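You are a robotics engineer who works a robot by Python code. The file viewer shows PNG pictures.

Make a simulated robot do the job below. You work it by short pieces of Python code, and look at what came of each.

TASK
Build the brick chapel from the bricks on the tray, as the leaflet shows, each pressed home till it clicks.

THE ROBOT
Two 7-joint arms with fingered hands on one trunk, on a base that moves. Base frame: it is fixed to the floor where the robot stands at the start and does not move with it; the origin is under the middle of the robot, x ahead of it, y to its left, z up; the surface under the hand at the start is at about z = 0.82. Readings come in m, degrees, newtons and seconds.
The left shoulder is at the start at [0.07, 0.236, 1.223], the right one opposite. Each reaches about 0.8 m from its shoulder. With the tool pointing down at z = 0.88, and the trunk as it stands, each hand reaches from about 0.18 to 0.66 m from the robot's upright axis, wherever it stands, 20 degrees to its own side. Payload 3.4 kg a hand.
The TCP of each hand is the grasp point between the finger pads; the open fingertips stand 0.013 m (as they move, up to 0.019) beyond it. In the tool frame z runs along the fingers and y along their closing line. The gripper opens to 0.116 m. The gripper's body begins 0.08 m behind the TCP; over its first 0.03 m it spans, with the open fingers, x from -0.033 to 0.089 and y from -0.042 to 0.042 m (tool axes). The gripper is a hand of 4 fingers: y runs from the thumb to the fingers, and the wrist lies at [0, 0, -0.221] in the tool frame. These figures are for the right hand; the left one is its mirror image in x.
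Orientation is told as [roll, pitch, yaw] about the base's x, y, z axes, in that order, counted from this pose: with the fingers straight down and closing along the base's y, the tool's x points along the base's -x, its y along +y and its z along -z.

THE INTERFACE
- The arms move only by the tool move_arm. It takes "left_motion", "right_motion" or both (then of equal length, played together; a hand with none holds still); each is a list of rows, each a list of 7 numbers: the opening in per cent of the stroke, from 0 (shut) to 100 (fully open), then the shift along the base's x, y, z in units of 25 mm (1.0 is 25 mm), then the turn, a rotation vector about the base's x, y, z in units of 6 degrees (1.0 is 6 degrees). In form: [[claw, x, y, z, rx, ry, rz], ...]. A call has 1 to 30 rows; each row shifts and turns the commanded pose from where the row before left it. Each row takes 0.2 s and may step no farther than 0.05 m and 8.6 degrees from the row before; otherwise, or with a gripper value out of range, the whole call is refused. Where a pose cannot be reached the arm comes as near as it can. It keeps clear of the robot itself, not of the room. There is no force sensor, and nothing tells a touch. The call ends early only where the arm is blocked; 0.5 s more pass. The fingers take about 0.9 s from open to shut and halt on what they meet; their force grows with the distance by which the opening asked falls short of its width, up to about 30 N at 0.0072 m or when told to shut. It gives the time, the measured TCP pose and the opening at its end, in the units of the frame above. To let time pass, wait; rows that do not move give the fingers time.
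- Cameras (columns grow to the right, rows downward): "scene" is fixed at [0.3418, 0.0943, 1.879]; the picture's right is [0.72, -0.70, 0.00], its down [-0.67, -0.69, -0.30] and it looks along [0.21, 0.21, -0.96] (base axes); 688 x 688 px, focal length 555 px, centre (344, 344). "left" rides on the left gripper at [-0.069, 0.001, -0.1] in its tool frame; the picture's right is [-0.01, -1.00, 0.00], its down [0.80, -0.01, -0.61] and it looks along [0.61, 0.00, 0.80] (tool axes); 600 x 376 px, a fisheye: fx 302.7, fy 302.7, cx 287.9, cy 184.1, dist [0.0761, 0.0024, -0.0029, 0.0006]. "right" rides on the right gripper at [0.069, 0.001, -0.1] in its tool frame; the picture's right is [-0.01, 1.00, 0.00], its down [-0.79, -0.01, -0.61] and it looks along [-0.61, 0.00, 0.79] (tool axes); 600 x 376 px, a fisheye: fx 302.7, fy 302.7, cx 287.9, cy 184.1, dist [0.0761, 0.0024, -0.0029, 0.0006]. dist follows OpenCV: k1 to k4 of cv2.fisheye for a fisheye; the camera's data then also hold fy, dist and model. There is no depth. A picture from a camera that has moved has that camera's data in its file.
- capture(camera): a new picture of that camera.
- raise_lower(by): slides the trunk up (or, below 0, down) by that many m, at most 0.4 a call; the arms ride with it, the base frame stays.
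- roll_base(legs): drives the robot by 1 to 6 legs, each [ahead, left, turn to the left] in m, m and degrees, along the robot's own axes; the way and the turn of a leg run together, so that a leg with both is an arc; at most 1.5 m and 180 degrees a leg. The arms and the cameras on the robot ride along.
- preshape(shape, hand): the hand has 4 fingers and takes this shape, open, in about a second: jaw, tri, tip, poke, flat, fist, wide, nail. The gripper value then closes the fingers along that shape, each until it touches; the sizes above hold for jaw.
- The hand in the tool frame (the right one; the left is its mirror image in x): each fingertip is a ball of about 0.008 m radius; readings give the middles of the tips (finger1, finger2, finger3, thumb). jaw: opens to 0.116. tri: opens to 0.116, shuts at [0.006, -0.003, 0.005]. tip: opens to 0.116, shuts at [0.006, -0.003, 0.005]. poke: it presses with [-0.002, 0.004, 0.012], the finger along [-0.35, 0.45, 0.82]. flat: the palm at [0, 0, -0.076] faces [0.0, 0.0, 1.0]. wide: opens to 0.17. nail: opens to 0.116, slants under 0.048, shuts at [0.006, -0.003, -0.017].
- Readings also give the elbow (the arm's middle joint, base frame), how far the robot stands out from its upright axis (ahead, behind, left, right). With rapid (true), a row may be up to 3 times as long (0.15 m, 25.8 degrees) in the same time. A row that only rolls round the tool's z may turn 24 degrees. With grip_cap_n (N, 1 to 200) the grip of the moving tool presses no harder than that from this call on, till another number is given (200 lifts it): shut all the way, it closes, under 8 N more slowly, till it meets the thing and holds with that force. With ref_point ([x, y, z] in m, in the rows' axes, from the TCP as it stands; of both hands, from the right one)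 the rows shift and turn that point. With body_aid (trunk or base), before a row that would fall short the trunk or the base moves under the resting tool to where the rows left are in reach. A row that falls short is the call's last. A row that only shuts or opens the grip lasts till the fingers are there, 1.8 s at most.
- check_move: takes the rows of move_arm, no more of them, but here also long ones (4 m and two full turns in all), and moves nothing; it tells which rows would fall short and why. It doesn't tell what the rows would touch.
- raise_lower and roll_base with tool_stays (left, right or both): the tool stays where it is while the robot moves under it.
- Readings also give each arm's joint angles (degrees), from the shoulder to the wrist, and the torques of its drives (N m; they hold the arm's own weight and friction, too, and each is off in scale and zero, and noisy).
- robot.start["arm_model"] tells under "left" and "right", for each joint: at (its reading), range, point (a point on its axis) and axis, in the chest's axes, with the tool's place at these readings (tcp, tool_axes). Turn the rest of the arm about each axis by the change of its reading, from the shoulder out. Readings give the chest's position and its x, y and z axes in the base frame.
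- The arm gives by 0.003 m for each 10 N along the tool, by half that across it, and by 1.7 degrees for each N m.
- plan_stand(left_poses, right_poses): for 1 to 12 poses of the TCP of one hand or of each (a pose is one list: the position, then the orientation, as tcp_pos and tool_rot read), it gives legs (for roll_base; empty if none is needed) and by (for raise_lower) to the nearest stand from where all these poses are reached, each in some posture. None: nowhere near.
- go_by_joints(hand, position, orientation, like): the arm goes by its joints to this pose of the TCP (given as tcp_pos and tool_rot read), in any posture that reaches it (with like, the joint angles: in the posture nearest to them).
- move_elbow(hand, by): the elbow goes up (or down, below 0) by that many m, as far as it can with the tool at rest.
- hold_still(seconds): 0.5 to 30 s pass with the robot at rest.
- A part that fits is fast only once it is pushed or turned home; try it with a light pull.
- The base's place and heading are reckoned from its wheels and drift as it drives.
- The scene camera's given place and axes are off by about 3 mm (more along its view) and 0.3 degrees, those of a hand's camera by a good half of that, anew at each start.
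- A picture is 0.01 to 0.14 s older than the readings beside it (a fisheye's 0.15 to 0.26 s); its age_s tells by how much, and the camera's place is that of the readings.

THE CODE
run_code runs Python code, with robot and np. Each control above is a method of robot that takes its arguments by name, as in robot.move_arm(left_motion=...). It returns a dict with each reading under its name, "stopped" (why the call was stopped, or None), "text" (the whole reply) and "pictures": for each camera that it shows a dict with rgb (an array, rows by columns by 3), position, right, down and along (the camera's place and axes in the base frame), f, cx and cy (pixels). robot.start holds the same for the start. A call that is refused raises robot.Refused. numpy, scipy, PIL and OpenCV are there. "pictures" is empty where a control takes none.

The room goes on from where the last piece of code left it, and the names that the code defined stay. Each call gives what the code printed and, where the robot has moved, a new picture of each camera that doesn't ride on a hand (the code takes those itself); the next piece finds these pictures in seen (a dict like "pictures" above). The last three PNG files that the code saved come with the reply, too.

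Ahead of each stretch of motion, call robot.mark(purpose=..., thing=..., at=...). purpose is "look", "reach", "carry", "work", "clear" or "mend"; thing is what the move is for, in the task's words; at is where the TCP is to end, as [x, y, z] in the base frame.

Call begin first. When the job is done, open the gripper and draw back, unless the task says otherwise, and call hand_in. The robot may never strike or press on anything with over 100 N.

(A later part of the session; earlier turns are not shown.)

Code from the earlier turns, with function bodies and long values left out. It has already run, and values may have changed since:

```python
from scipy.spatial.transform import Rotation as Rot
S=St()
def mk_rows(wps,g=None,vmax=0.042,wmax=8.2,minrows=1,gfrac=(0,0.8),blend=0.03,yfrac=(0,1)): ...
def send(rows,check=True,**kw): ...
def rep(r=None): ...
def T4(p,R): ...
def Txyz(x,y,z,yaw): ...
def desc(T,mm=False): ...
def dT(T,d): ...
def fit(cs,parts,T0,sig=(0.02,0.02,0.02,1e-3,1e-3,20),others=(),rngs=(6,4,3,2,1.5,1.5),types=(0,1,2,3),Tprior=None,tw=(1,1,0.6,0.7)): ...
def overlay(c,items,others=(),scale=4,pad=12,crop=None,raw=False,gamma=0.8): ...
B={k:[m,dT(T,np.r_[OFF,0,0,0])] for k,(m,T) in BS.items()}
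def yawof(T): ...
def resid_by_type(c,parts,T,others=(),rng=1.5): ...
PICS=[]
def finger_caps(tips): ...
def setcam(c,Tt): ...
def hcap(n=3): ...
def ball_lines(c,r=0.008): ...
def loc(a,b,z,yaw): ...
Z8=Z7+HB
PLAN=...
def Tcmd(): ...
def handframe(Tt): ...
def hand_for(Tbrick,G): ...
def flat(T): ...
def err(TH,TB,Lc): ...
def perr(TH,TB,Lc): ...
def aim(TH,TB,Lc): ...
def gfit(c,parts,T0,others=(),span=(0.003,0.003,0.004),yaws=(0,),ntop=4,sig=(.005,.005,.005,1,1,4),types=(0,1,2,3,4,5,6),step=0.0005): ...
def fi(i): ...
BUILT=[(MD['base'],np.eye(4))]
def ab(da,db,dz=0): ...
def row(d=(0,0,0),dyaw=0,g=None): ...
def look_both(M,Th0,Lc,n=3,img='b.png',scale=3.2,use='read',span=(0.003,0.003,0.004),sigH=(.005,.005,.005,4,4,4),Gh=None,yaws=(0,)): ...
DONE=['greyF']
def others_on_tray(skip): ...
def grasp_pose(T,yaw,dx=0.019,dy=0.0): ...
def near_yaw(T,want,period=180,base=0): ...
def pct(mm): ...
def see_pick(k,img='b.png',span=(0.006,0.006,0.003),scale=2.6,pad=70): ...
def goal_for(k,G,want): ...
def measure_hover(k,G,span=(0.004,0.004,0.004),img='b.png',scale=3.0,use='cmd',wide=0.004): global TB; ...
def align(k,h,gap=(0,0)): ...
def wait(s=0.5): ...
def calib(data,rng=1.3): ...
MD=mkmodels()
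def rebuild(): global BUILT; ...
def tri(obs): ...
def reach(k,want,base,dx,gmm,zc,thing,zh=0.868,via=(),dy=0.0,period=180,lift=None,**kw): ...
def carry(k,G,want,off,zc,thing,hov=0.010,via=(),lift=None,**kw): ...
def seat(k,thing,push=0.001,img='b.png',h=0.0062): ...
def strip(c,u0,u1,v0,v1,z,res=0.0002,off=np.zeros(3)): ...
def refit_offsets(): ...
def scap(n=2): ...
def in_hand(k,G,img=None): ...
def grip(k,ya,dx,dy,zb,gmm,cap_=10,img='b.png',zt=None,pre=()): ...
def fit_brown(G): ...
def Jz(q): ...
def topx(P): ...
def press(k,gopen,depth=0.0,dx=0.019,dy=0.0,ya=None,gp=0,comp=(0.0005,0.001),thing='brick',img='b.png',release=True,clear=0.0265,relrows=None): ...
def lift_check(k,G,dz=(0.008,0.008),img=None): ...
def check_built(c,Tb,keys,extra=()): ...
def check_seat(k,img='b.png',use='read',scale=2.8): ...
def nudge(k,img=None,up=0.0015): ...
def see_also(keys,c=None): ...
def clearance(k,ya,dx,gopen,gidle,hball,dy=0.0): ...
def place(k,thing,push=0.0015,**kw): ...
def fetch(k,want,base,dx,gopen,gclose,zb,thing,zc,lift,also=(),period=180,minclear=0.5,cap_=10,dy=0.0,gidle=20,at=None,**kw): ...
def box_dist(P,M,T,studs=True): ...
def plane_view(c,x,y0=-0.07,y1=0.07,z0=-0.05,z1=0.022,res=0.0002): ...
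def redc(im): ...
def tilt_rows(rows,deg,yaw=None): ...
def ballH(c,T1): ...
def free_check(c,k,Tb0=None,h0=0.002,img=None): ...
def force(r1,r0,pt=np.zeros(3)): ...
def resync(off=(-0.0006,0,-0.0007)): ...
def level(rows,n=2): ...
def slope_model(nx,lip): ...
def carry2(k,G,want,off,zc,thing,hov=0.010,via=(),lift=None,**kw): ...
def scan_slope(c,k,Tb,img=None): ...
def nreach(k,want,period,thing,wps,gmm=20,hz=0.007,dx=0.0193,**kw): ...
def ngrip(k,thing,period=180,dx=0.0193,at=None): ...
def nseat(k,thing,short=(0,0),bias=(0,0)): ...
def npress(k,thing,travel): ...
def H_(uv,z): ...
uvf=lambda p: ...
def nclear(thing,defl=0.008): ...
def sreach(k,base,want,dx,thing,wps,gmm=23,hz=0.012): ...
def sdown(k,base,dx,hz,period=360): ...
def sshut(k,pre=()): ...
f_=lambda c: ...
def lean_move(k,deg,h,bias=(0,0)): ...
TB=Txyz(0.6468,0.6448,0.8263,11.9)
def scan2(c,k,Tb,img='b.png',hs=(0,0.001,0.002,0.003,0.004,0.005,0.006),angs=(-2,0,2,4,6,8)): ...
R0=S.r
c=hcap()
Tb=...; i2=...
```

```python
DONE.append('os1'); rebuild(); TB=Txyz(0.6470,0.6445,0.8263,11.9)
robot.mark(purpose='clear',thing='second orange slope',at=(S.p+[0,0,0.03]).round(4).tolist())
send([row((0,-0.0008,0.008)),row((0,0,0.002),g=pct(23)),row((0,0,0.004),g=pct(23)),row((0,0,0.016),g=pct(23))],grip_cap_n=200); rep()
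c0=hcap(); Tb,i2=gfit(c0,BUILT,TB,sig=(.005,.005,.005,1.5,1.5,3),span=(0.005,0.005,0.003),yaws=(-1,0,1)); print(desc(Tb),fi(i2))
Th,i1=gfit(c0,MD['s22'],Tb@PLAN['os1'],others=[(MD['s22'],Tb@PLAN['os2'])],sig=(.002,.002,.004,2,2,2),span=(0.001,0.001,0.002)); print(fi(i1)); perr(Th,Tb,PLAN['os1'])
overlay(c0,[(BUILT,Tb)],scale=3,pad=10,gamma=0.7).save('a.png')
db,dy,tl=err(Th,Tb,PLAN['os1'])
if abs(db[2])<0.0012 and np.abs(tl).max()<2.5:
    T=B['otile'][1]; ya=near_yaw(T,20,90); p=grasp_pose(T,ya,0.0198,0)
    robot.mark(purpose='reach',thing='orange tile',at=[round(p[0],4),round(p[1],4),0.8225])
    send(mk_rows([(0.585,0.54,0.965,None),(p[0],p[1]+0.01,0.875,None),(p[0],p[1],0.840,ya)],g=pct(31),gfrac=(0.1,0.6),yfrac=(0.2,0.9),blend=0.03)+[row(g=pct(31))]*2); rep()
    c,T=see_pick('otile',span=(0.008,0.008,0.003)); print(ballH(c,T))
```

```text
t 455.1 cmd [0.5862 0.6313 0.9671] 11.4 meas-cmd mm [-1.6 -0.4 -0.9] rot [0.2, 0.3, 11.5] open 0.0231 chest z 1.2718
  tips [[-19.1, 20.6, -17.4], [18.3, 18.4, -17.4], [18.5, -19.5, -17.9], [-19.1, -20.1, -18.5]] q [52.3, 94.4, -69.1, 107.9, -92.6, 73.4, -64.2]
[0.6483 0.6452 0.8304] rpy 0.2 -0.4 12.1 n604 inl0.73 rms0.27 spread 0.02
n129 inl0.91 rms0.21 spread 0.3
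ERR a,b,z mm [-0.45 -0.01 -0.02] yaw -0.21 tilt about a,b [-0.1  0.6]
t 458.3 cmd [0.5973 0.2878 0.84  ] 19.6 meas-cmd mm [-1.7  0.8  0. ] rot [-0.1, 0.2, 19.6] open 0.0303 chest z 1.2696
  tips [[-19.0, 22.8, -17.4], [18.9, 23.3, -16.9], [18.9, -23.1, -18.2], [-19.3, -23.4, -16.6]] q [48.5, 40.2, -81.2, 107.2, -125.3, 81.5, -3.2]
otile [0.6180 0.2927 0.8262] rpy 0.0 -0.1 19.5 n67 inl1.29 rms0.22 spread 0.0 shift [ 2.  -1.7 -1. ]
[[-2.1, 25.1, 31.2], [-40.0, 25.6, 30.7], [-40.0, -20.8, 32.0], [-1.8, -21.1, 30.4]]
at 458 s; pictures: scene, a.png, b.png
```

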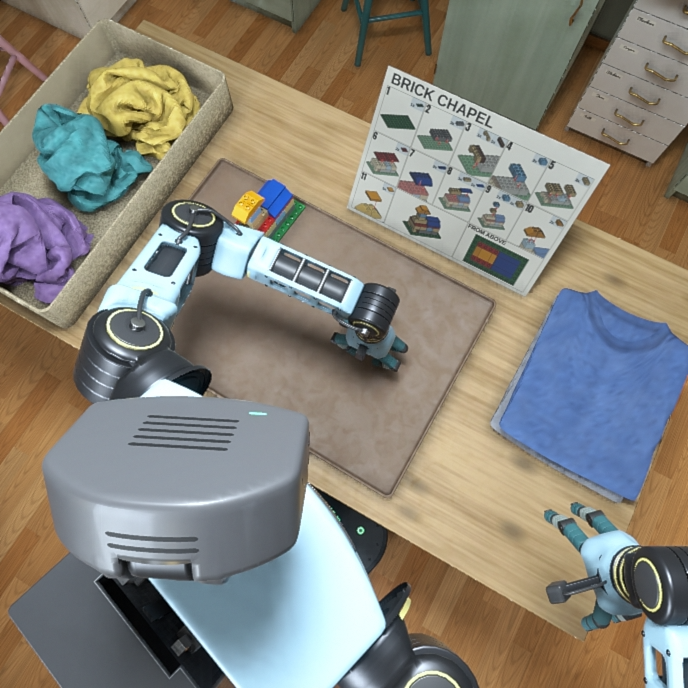

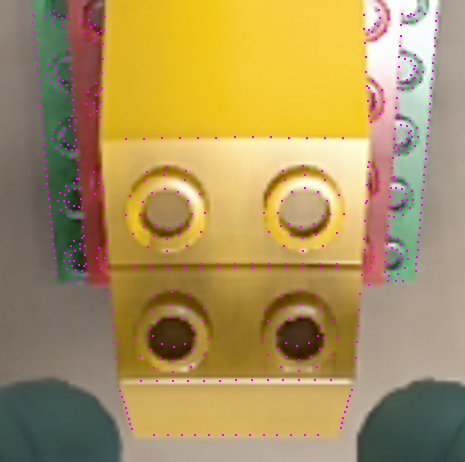

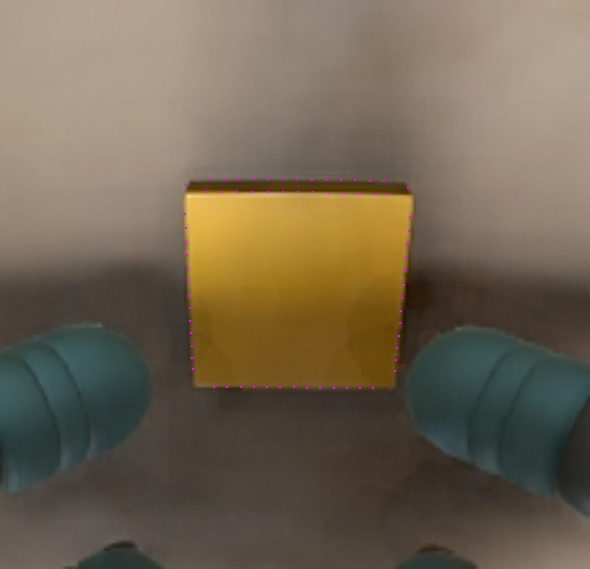

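```python
G=None; G0=sdown('otile',0,0.0198,-0.0040,period=90)
pre=[]
ez=G0[2,3]-0.0043
if abs(ez)>0.0006: pre=[row((0,0,ez)),row()]; print('height fix',ez)
if abs(G0[0,3]-0.0198)<0.002 and abs(G0[1,3])<0.002 and abs(ez)<0.002:
    G0=sshut('otile',pre); tp=np.array(S.r['left_fingertips'])
    if tp[0,1]-tp[3,1]>0.032:
        robot.mark(purpose='carry',thing='orange tile',at=((TB@PLAN['otile'])[:3,3]+[-0.02,-0.004,-0.004]).round(4).tolist())
        G,held=lift_check('otile',G0,dz=(0.008,0.008),img='b.png')
```

```text
t 459.4 cmd [0.5993 0.286  0.8222] 19.5 meas-cmd mm [-1.6  0.3  0.5] rot [-0.1, 0.2, 19.6] open 0.0303 chest z 1.2696
  tips [[-19.0, 22.8, -17.4], [18.9, 23.3, -16.9], [18.9, -23.1, -18.2], [-19.3, -23.4, -16.6]] q [47.5, 38.7, -82.0, 103.9, -126.6, 79.5, -4.0]
[0.6178 0.2930 0.8254] rpy 0.0 -0.1 19.8 n60 inl1.20 rms0.22 spread 0.02
[[-0.6, 22.4, 14.2], [-38.5, 23.1, 13.7], [-38.7, -23.3, 15.1], [-0.5, -23.8, 13.4]]
[19.76 0.37 3.20]mm rpy 0.02 -0.09 0.24
height fix -0.0010963419409888726
t 461.7 cmd [0.5993 0.286  0.8211] 19.5 meas-cmd mm [-0.5 -0.3 -0.7] rot [-0.1, 0.1, 19.6] open 0.0128 chest z 1.2696
  tips [[-18.7, 19.1, -18.4], [19.1, 6.1, -19.2], [19.7, -6.8, -19.0], [-19.0, -16.9, -17.5]] q [47.4, 38.6, -82.1, 103.7, -126.7, 79.3, -4.1]
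(array([-1.7,  2.1,  1.6]), array([-0.1, -0.3,  0.1, -0.2,  0. ,  0.4]))
[0.6173 0.2935 0.8263] rpy 1.1 0.0 19.0 n48 inl1.25 rms0.16 spread 0.01
[[-0.9, 18.3, 12.9], [-38.6, 5.0, 13.9], [-39.1, -7.9, 14.0], [-0.3, -17.7, 12.7]]
[19.44 1.00 5.16]mm rpy 1.11 0.00 -0.56
t 462.6 cmd [0.5993 0.286  0.8371] 19.5 meas-cmd mm [-1.   0.7 -0.9] rot [-0.2, 0.1, 19.6] open 0.0129 chest z 1.2696
  tips [[-18.8, 19.1, -16.8], [19.1, 6.1, -19.2], [19.0, -6.2, -18.8], [-19.0, -18.4, -17.3]] q [48.5, 39.5, -81.2, 106.1, -125.5, 81.2, -3.5]
otile [0.6174 0.2928 0.8418] rpy -2.0 0.3 20.4 n48 inl1.22 rms0.21 spread 0.1 | in hand [19.28 0.38 4.67]mm rpy -1.96 0.32 0.90 HELD
at 463 s; pictures: scene, a.png, b.png
```

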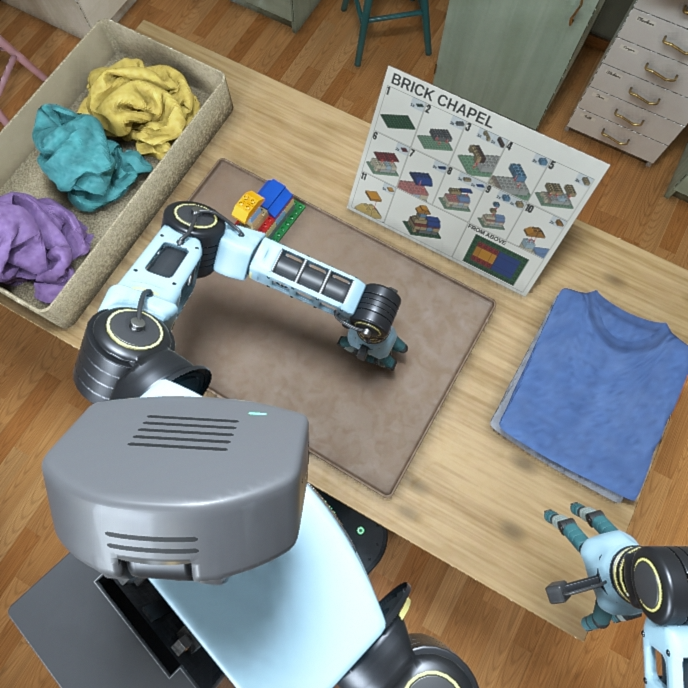

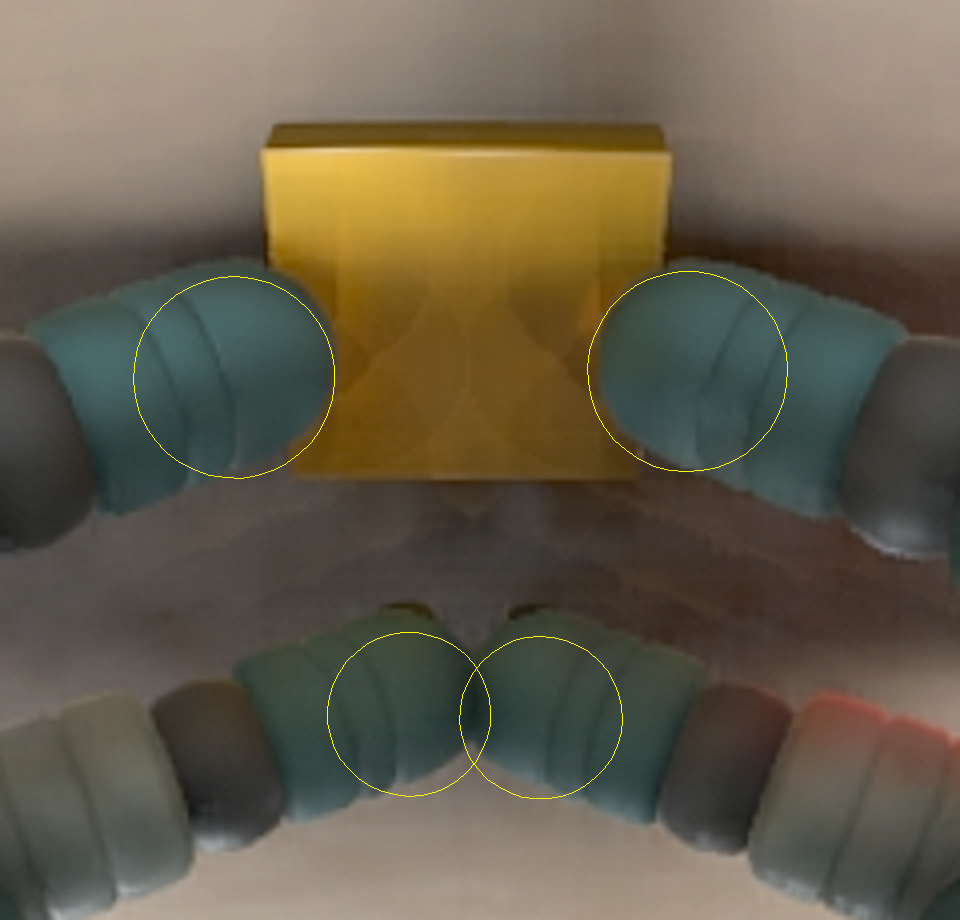

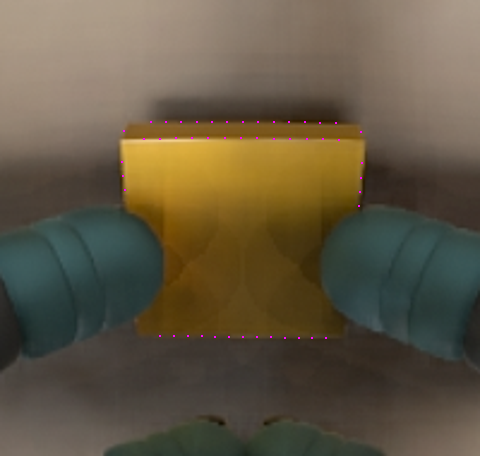

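```python
G=carry2('otile',G,11,(-3,-0.5),0.968,'orange tile',hov=0.010,lift=0.860,via=[(0.592,0.50,0.968,None)],wide=0.005)
```

```text
t 466.4 cmd [0.594  0.6327 0.9596] 11.0 meas-cmd mm [-1.7  1.3 -0.9] rot [0.1, 0.2, 11.3] open 0.0123 chest z 1.2697
  tips [[-19.1, 18.4, -16.4], [19.1, 6.1, -19.2], [19.0, -6.2, -18.8], [-19.0, -17.6, -16.4]] q [50.8, 92.3, -67.5, 105.3, -93.1, 73.7, -64.9]
held [19.57 0.69 4.53]mm rpy 0.47 0.50 0.29 n47 inl1.24 rms0.17 spread 0.05
base [0.6472 0.6431 0.8283] rpy 0.2 -0.6 11.8 n488 inl0.75 rms0.27 spread 0.98
ERR a,b,z mm [-1.34  1.55  8.2 ] yaw -0.55 tilt about a,b [0.3 1.1]
at 466 s; pictures: scene, b.png
```

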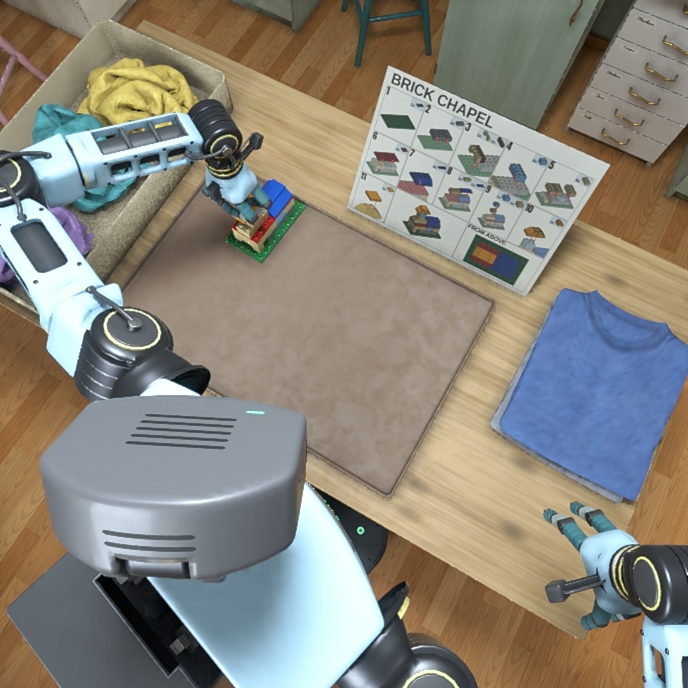

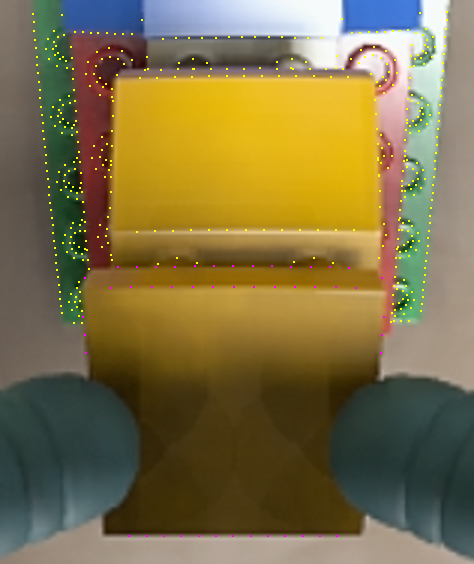

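```python
ok=nseat('otile','orange tile',bias=(0.2,0.6))
```

```text
t 467.3 cmd [0.5957 0.6321 0.957 ] 11.6 meas-cmd mm [-1.3  0.9 -1.2] rot [0.0, 0.4, 11.7] open 0.0123 chest z 1.2697
  tips [[-19.1, 18.4, -16.4], [19.1, 6.1, -19.2], [19.0, -6.2, -18.8], [-19.0, -17.6, -16.4]] q [50.7, 91.8, -67.5, 105.0, -93.3, 73.7, -64.2]
held [19.67 0.71 4.68]mm rpy 0.68 0.12 0.03 n47 inl1.11 rms0.18 spread 0.01
base [0.6477 0.6446 0.8268] rpy 0.2 -0.6 11.9 n502 inl0.78 rms0.27 spread 0.05
ERR a,b,z mm [-0.35 -0.37  6.05] yaw -0.33 tilt about a,b [0.5 0.7]
t 468.3 cmd [0.596  0.6326 0.9536] 11.9 meas-cmd mm [-2.2  0.8  0.5] rot [0.1, 0.4, 11.8] open 0.0123 chest z 1.2697
  tips [[-19.1, 18.4, -16.4], [19.1, 6.1, -19.2], [19.0, -6.2, -18.8], [-19.0, -17.6, -16.4]] q [50.5, 91.5, -67.6, 104.7, -93.5, 73.4, -64.3]
held [19.63 0.78 4.64]mm rpy 0.90 0.14 -0.13 n47 inl1.02 rms0.21 spread 0.03
base [0.6476 0.6449 0.8266] rpy 0.2 -0.6 12.2 n510 inl0.79 rms0.25 spread 0.01
ERR a,b,z mm [0.03 0.04 4.47] yaw -0.45 tilt about a,b [0.7 0.7]
aligned
at 468 s; pictures: scene, b.png
```

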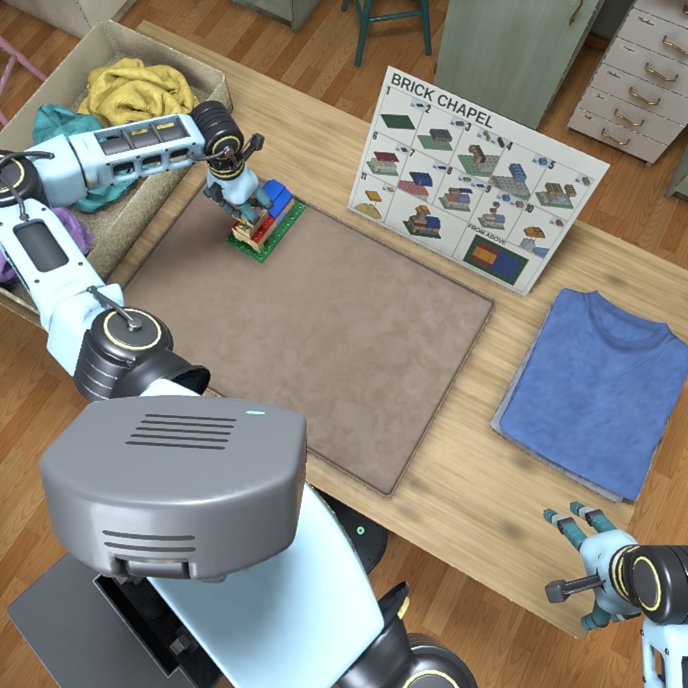

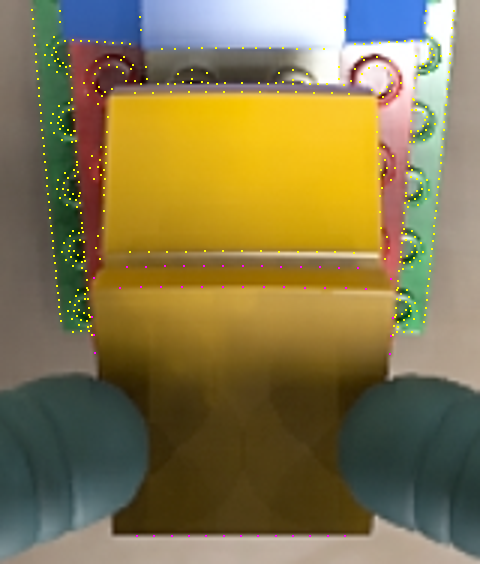

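```python
send([row(ab(0,0,-1.7),0.3),row(),row(g=pct(29))],grip_cap_n=200)
robot.mark(purpose='work',thing='press orange tile home',at=(S.p+[0,0,-0.002]).round(4).tolist())
send([row((0,0,0.008)),row(),row(g=0)]); rep()
c=hcap(); Th,Tb=free_check(c,'otile',h0=0.0035,img='a.png'); db,dy,tl=err(Th,Tb,PLAN['otile'])
if np.hypot(db[0],db[1])<0.001 and abs(dy)<1.5 and db[2]<0.0048:
    R0=S.r
    send([row((0.0001,0.0001,-0.005))]+[row((0.0001,0.0003,-0.0040))]*4+[row(),row()]); rep(); print(force(S.r,R0,np.array([-0.019,0,-0.011])))
    c=hcap(); Th,Tb=free_check(c,'otile',h0=0.001,img='b.png')
```

```text
t 472.1 cmd [0.596  0.6326 0.9599] 12.2 meas-cmd mm [-2.2  0.7 -1.1] rot [0.1, 0.4, 12.3] open 0.0 chest z 1.2697
  tips [[-18.5, 5.8, -18.4], [19.2, 5.0, -19.5], [18.6, -4.9, -19.2], [-19.0, -4.6, -18.7]] q [50.7, 91.8, -67.1, 105.1, -93.1, 74.2, -63.8]
otile [0.6128 0.6384 0.9577] rpy -0.6 0.7 11.8 n39 inl1.20 rms0.21 spread 0.0
base [0.6444 0.6459 0.8264] rpy 0.3 -0.2 12.1 n511 inl0.78 rms0.28 spread 0.1
ERR a,b,z mm [0.03 0.04 3.45] yaw -0.27 tilt about a,b [-0.9  1. ]
t 473.9 cmd [0.5965 0.6339 0.9389] 12.2 meas-cmd mm [-0.9 -0.9  7.8] rot [0.1, -0.7, 12.3] open 0.0 chest z 1.2694
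  tips [[-19.1, 5.2, -21.1], [19.2, 5.0, -19.5], [18.6, -4.9, -19.2], [-18.7, -2.7, -21.1]] q [49.3, 91.2, -68.0, 104.1, -94.3, 71.1, -63.8]
(array([ -0.2,  -0.3, -18.7]), array([-0.2, -0.2,  0.3, -0.3,  0.2,  0.4]))
otile [0.6142 0.6382 0.9562] rpy -0.7 3.0 11.7 n37 inl1.05 rms0.29 spread 1.0
base [0.6457 0.6456 0.8267] rpy 0.2 -0.2 12.1 n505 inl0.75 rms0.27 spread 0.0
ERR a,b,z mm [ 0.17 -0.05  1.68] yaw -0.46 tilt about a,b [-0.9  3.3]
at 474 s; pictures: scene, a.png, b.png
```

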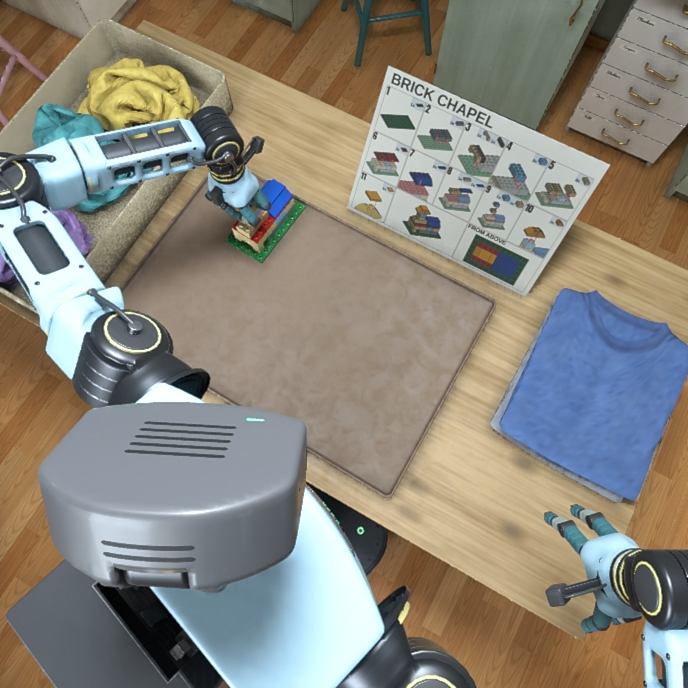

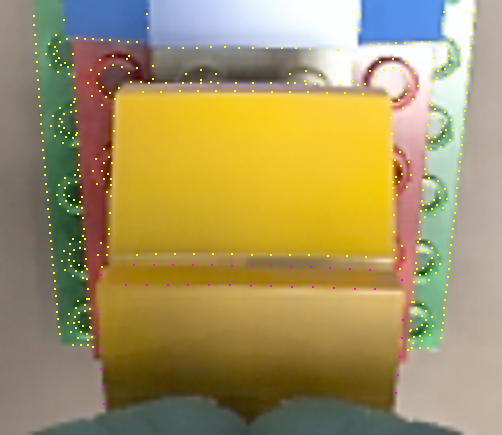

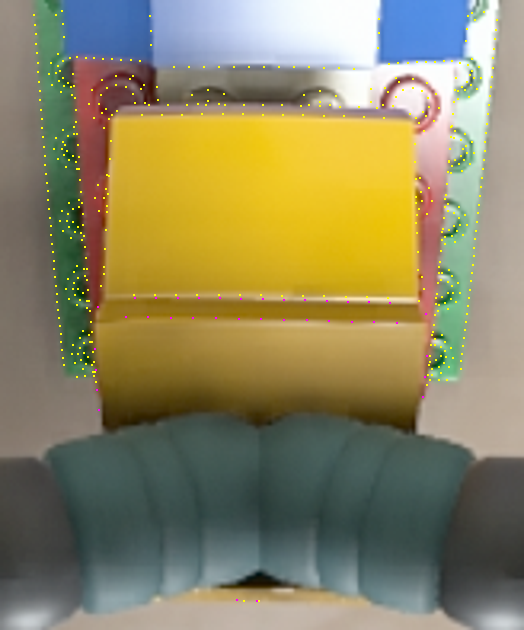

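```python
def scan_tile(c,Tb,img='b.png'):
    k='otile'; M=MD['t22']; out=[]; oth=[(m,Tb@t) for m,t in BUILT]; P0=loc(3,3,Z8,0)
    for hf in (-0.001,0,0.001,0.002):
        for hb in (-0.001,0,0.001,0.002,0.003,0.004):
            Tt=Tb@P0@T4([0,0,(hf+hb)/2],Rot.from_rotvec([0,np.arcsin((hb-hf)/0.0315),0]).as_matrix())
            T_,i_=fit(c,M,Tt,sig=(2e-4,2e-4,1e-5,1e-2,1e-2,0.3),rngs=(1.5,1.2),others=oth); out.append((round(i_['inl'],2),hf*1000,hb*1000,T_))
    out.sort(key=lambda a:-a[0]); print('score, front, back',[o[:3] for o in out[:7]])
    if img: overlay(c,[(M,Tb@P0)],others=oth,scale=6,pad=25,gamma=0.55).save(img)
scan_tile(PICS[-1],Tb)
```

```text
score, front, back [(1.05, 0, 2.0), (1.0, 1.0, 2.0), (0.97, -1.0, -1.0), (0.94, 0, 1.0), (0.93, 1.0, 3.0), (0.85, 1.0, -1.0), (0.83, 0, 0)]
at 474 s; pictures: b.png
```

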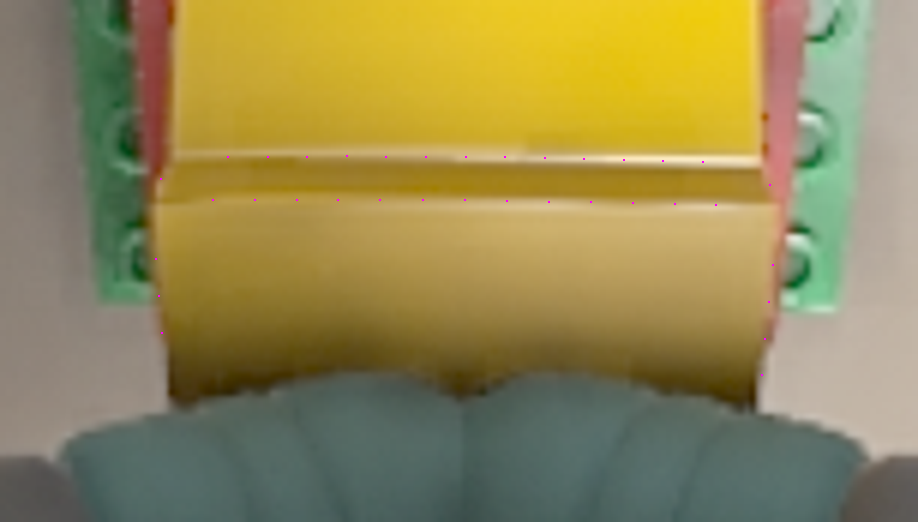

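```python
import inspect
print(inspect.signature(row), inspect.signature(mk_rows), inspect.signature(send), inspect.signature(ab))
print([k for k in vars(S).keys()])
print(ab(-1,0,-2.5))
for k in vars(S):
    v=getattr(S,k)
    if isinstance(v,(int,float,np.floating)) or (isinstance(v,np.ndarray) and v.size<10): print(k,v)
c=hcap()
from PIL import Image
Image.fromarray(c['rgb']).resize((1200,752),Image.LANCZOS).save('a.png')
```

```text
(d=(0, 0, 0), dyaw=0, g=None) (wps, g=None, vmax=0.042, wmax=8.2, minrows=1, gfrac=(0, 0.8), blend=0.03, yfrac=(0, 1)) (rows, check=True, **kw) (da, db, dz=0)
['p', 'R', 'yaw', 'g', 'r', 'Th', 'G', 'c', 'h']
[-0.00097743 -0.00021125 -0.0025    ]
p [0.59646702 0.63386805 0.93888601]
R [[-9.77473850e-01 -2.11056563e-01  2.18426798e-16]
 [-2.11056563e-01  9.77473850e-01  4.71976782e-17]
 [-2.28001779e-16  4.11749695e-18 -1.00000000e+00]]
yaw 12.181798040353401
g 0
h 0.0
at 474 s; pictures: a.png
```

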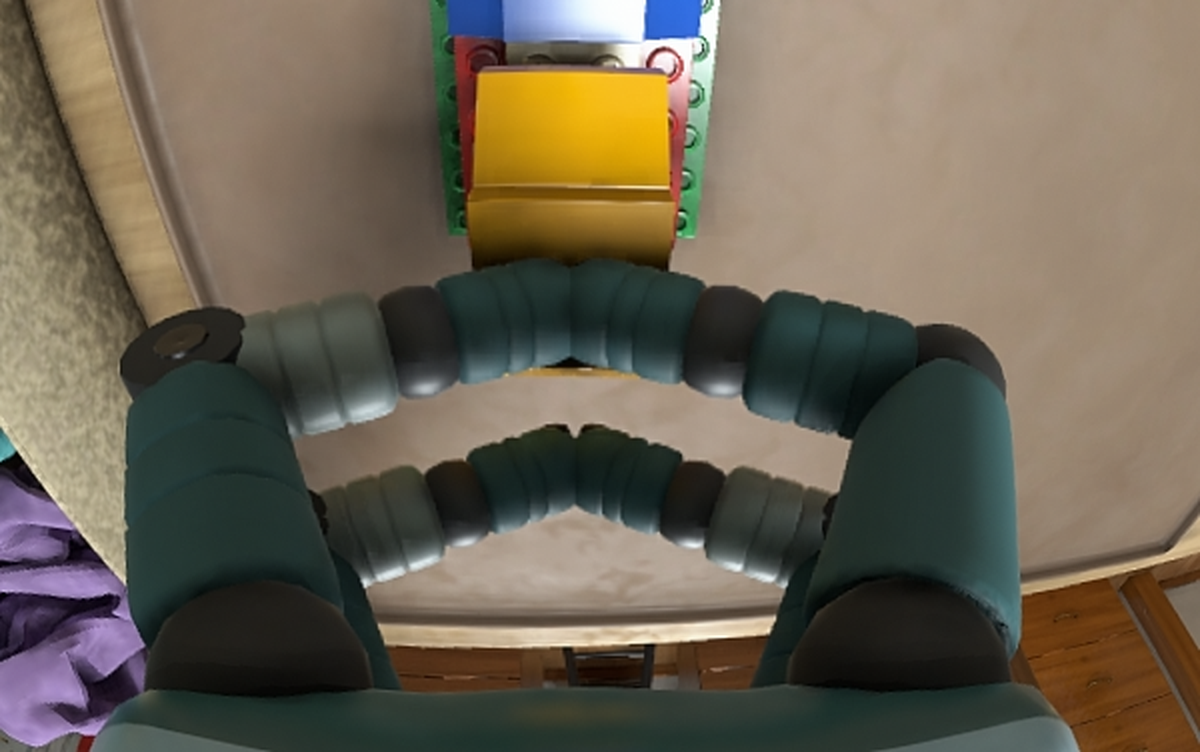

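```python
tgt=S.p+ab(-0.5,0,-2.5)
robot.mark(purpose='work',thing='orange tile',at=[float(x) for x in tgt])
r=send([row(ab(-0.25,0,-1.25)),row(ab(-0.25,0,-1.25)),row()])
print(r['stopped'] if r else None, S.r['left_tcp_pos'], S.p, S.r['left_tool_rot'], S.r['left_joint torques'])
c=hcap()
Image.fromarray(c['rgb']).resize((1200,752),Image.LANCZOS).save('a.png')
```

```text
None [0.5956, 0.633, 0.9463] [0.59597831 0.63376242 0.93638601] [0.2, -0.8, 12.4] [-2.27, 3.13, -1.31, 0.85, 0.23, 0.21, 0.07]
at 475 s; pictures: scene, a.png
```

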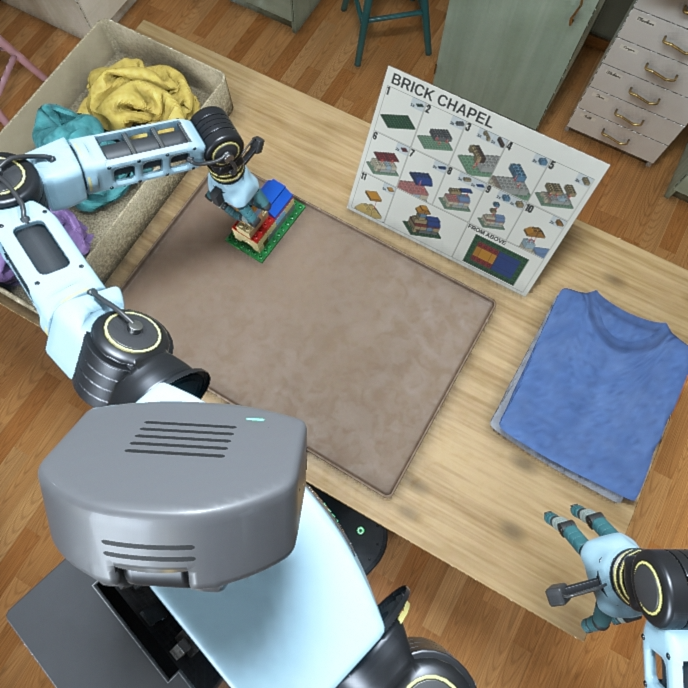

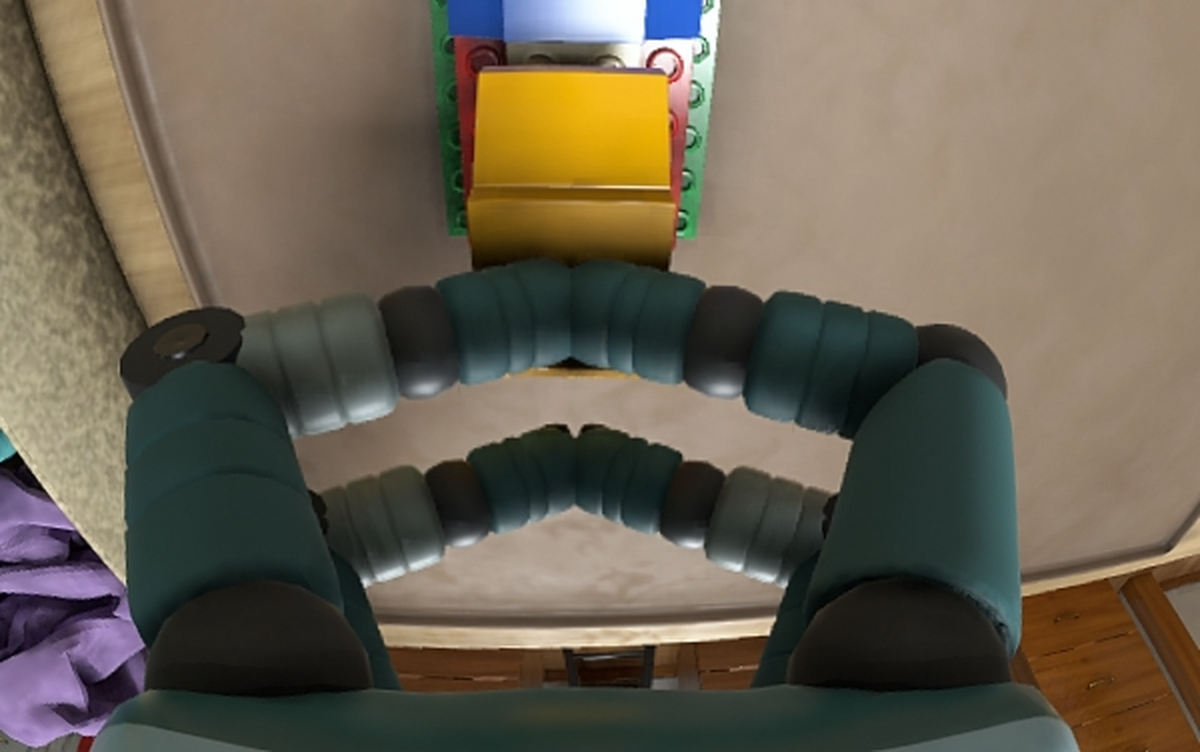

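```python
tgt=S.p+ab(0,0,11)+ab(-8,0,15)+ab(-10,0,8)
robot.mark(purpose='clear',thing='orange tile',at=[float(x) for x in tgt])
r=send([row(ab(0,0,11)),row(ab(-8,0,15)),row(ab(-10,0,8)),row()])
print(r['stopped'] if r else None, S.r['left_tcp_pos'], S.p, S.r['left_tool_rot'])
c=hcap()
Image.fromarray(c['rgb']).resize((1200,752),Image.LANCZOS).save('a.png')
try:
    print(free_check(c,'otile',h0=0.0005,img='b.png'))
except Exception as e:
    print('err',e)
```

```text
None [0.5775, 0.6311, 0.9697] [0.57838451 0.62996    0.97038601] [0.2, 0.2, 12.2]
otile [0.6135 0.6381 0.9539] rpy 0.8 -1.0 12.2 n67 inl1.30 rms0.20 spread 0.0
base [0.6451 0.6456 0.8266] rpy 0.4 -0.3 11.9 n352 inl0.78 rms0.25 spread 0.02
ERR a,b,z mm [ 0.34 -0.05 -0.49] yaw 0.27 tilt about a,b [ 0.4 -0.6]
(array([[ 0.97726837, -0.21155208, -0.01386524,  0.61353939],
       [ 0.21130575,  0.97726635, -0.01733124,  0.63808534],
       [ 0.01721649,  0.01400747,  0.99975366,  0.95388128],
       [ 0.        ,  0.        ,  0.        ,  1.        ]]), array([[ 0.978384  , -0.20674833, -0.00445887,  0.64507678],
       [ 0.20671201,  0.9783733 , -0.00747225,  0.64563639],
       [ 0.00590731,  0.00638903,  0.99996214,  0.82656401],
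       [ 0.        ,  0.        ,  0.        ,  1.        ]]))
at 476 s; pictures: scene, a.png, b.png
```

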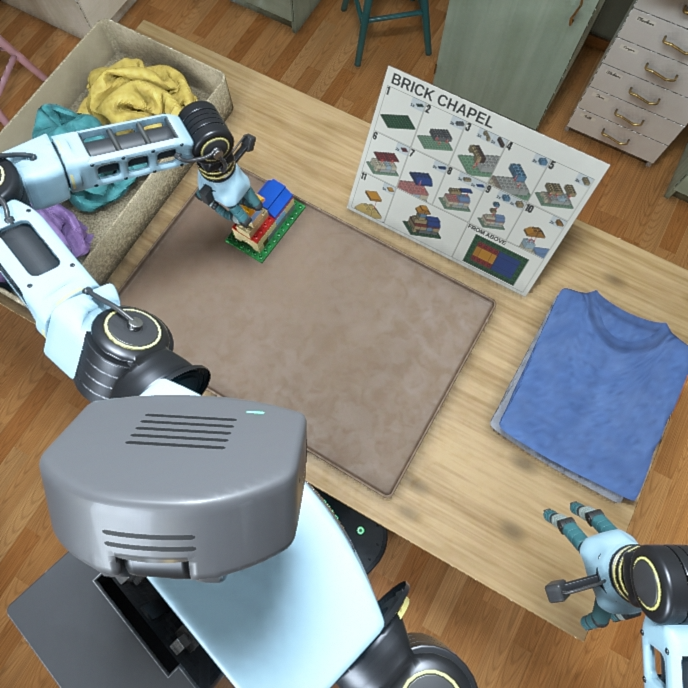

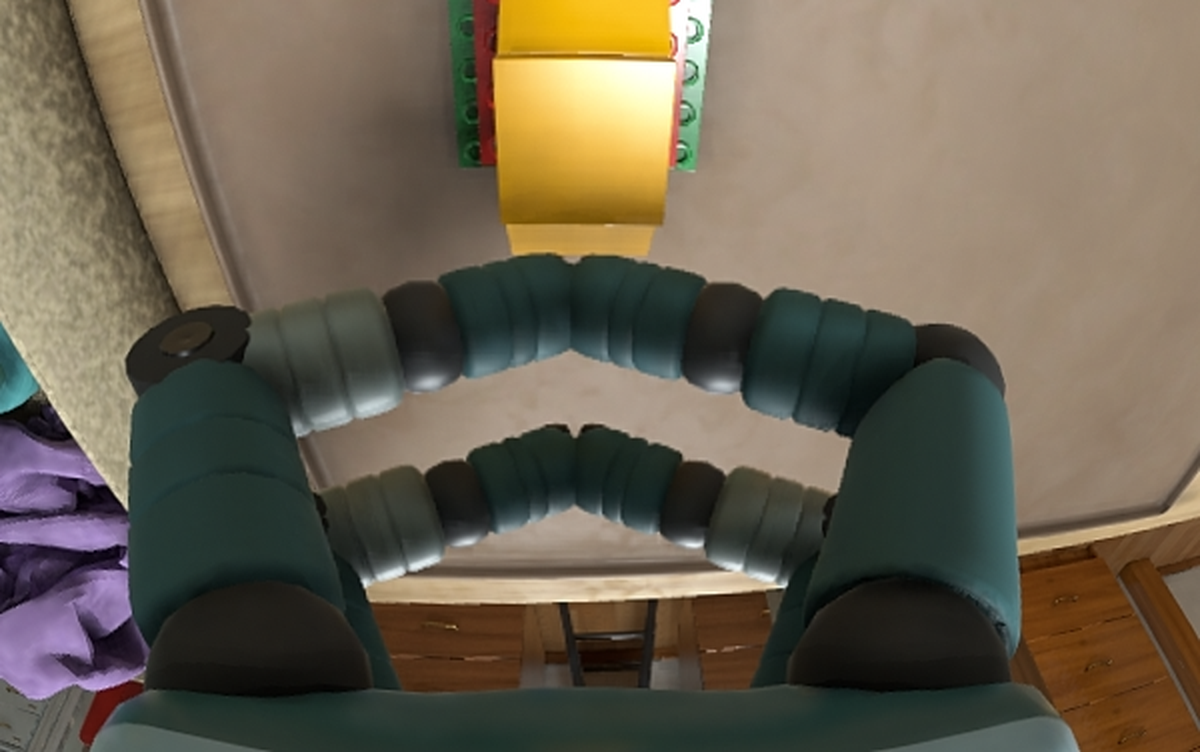

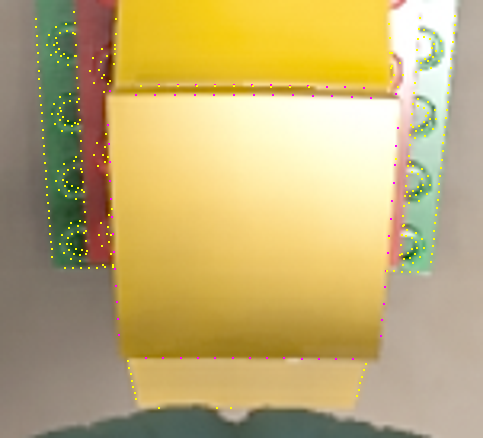

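```python
tgt=np.array([0.47,0.61,1.07])
d=tgt-S.p
fr=[0.16,0.24,0.26,0.22,0.12]
zf=[0.28,0.28,0.22,0.15,0.07]
gs=[0,30,60,85,100]
rows=[[float(g),d[0]*f/0.025,d[1]*f/0.025,d[2]*z/0.025,0,0,0] for f,z,g in zip(fr,zf,gs)]+[[100,0,0,0,0,0,0]]
print(np.round(rows,2))
print(robot.check_move(left_motion=rows)['text'][:400])
```

```text
[[  0.    -0.69  -0.13   1.12   0.     0.     0.  ]
 [ 30.    -1.04  -0.19   1.12   0.     0.     0.  ]
 [ 60.    -1.13  -0.21   0.88   0.     0.     0.  ]
 [ 85.    -0.95  -0.18   0.6    0.     0.     0.  ]
 [100.    -0.52  -0.1    0.28   0.     0.     0.  ]
 [100.     0.     0.     0.     0.     0.     0.  ]]
every row is in reach
left fingertips at the last pose, as now bent (base frame): [[0.486, 0.62, 1.089], [0.449, 0.612, 1.089], [0.451, 0.602, 1.089], [0.488, 0.611, 1.089]]
at 476 s; pictures: scene
```

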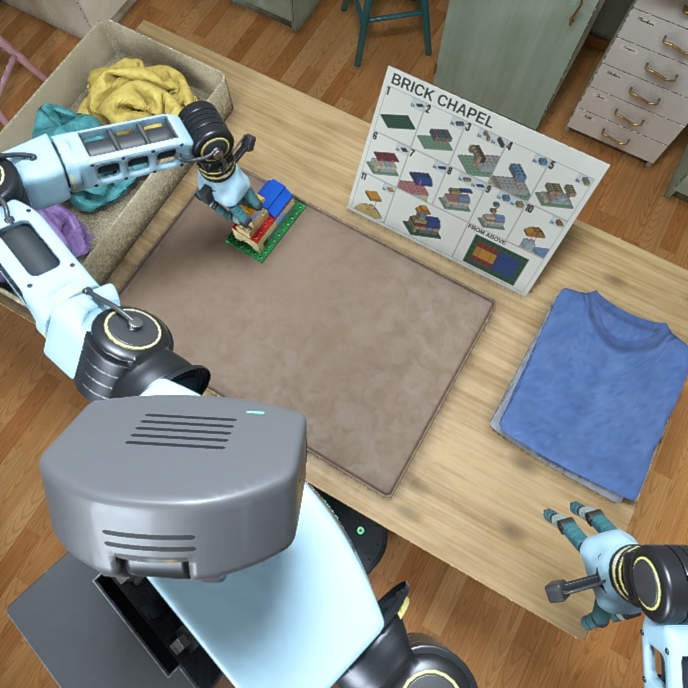

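```python
robot.mark(purpose='clear',thing='brick chapel',at=[float(x) for x in tgt])
r=robot.move_arm(left_motion=[[float(v) for v in rw] for rw in rows])
S.r=r; S.p=tgt.copy(); S.g=100
print(r['stopped'], r['left_tcp_pos'], r['left_opening'], r['left_tool_rot'])
sc=robot.capture(camera='scene')['pictures']['scene']
im=Image.fromarray(sc['rgb'])
im.crop((200,150,330,280)).resize((1040,1040),Image.BICUBIC).save('a.png')
im.crop((340,60,620,300)).resize((1400,1200),Image.BICUBIC).save('b.png')
```

```text
None [0.4689, 0.6115, 1.0677] 0.1149 [0.2, 0.2, 12.2]
at 478 s; pictures: scene, a.png, b.png
```

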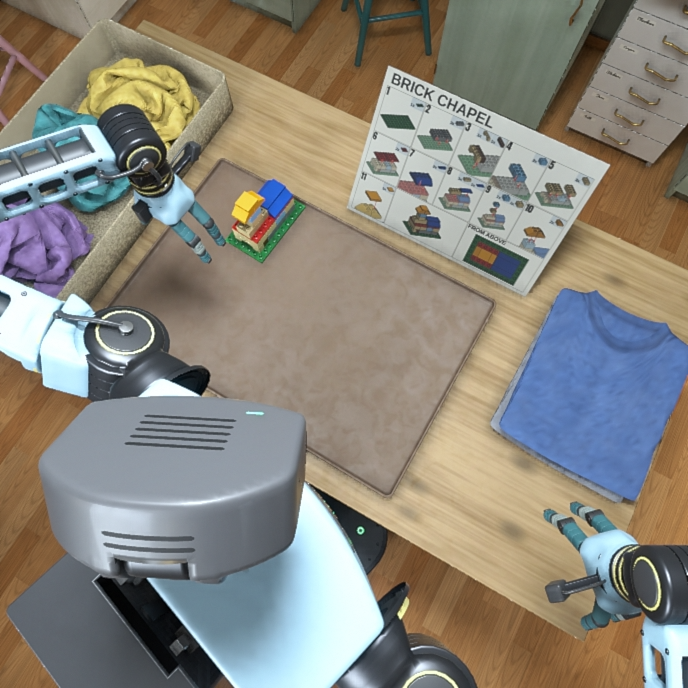

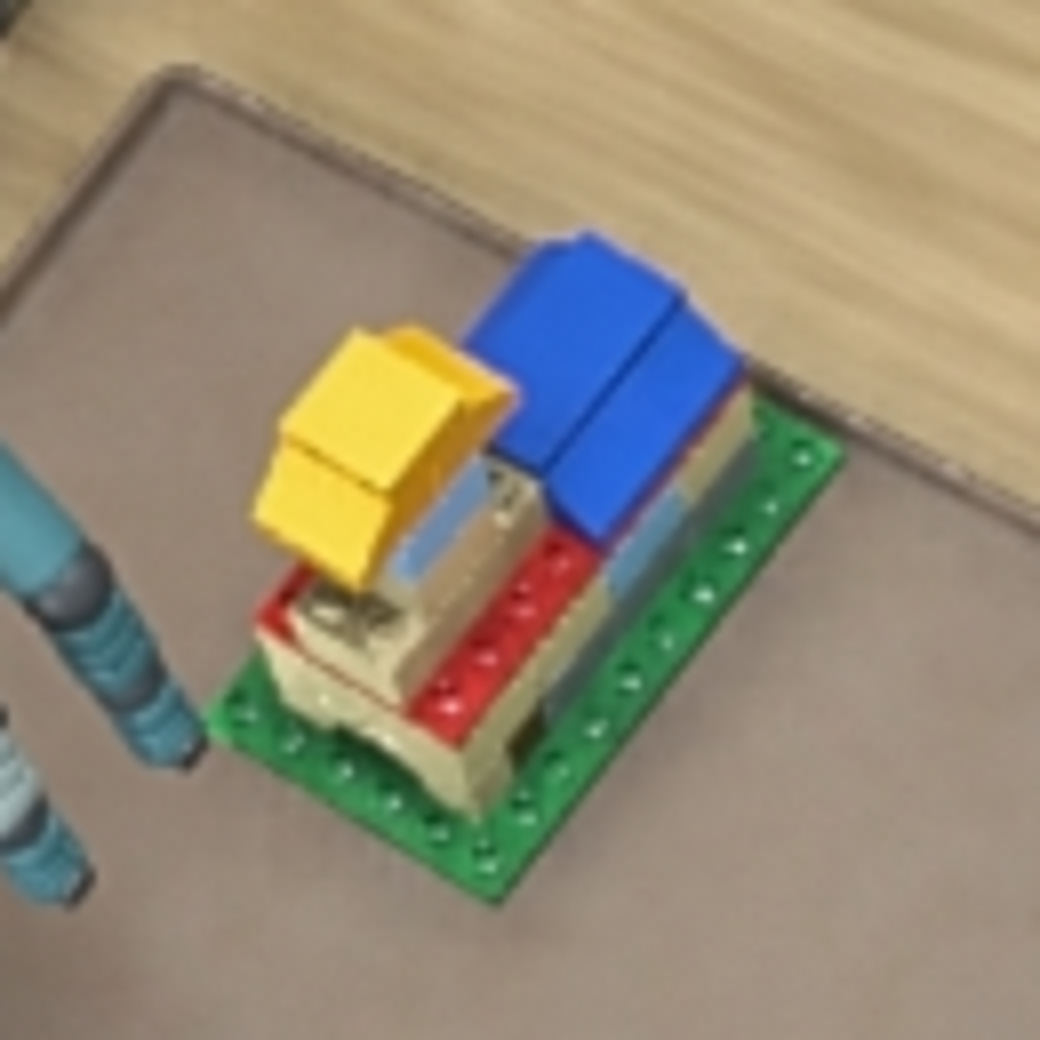

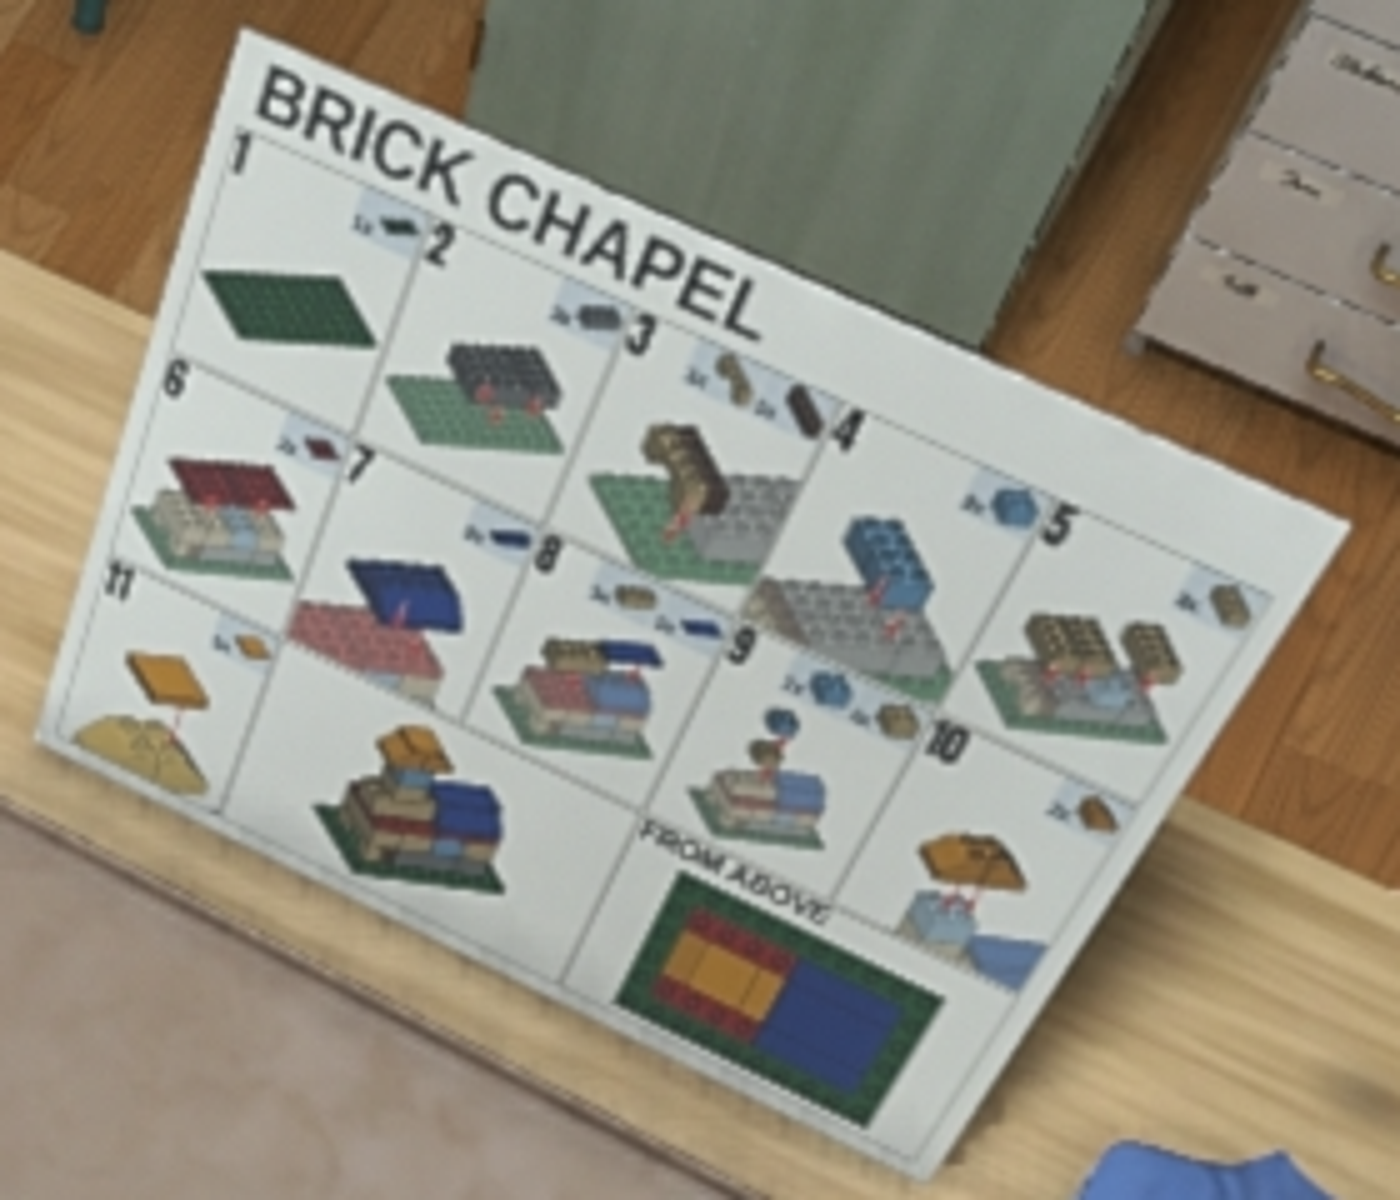

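Request:
hand_in()

```text
Handed in.
```

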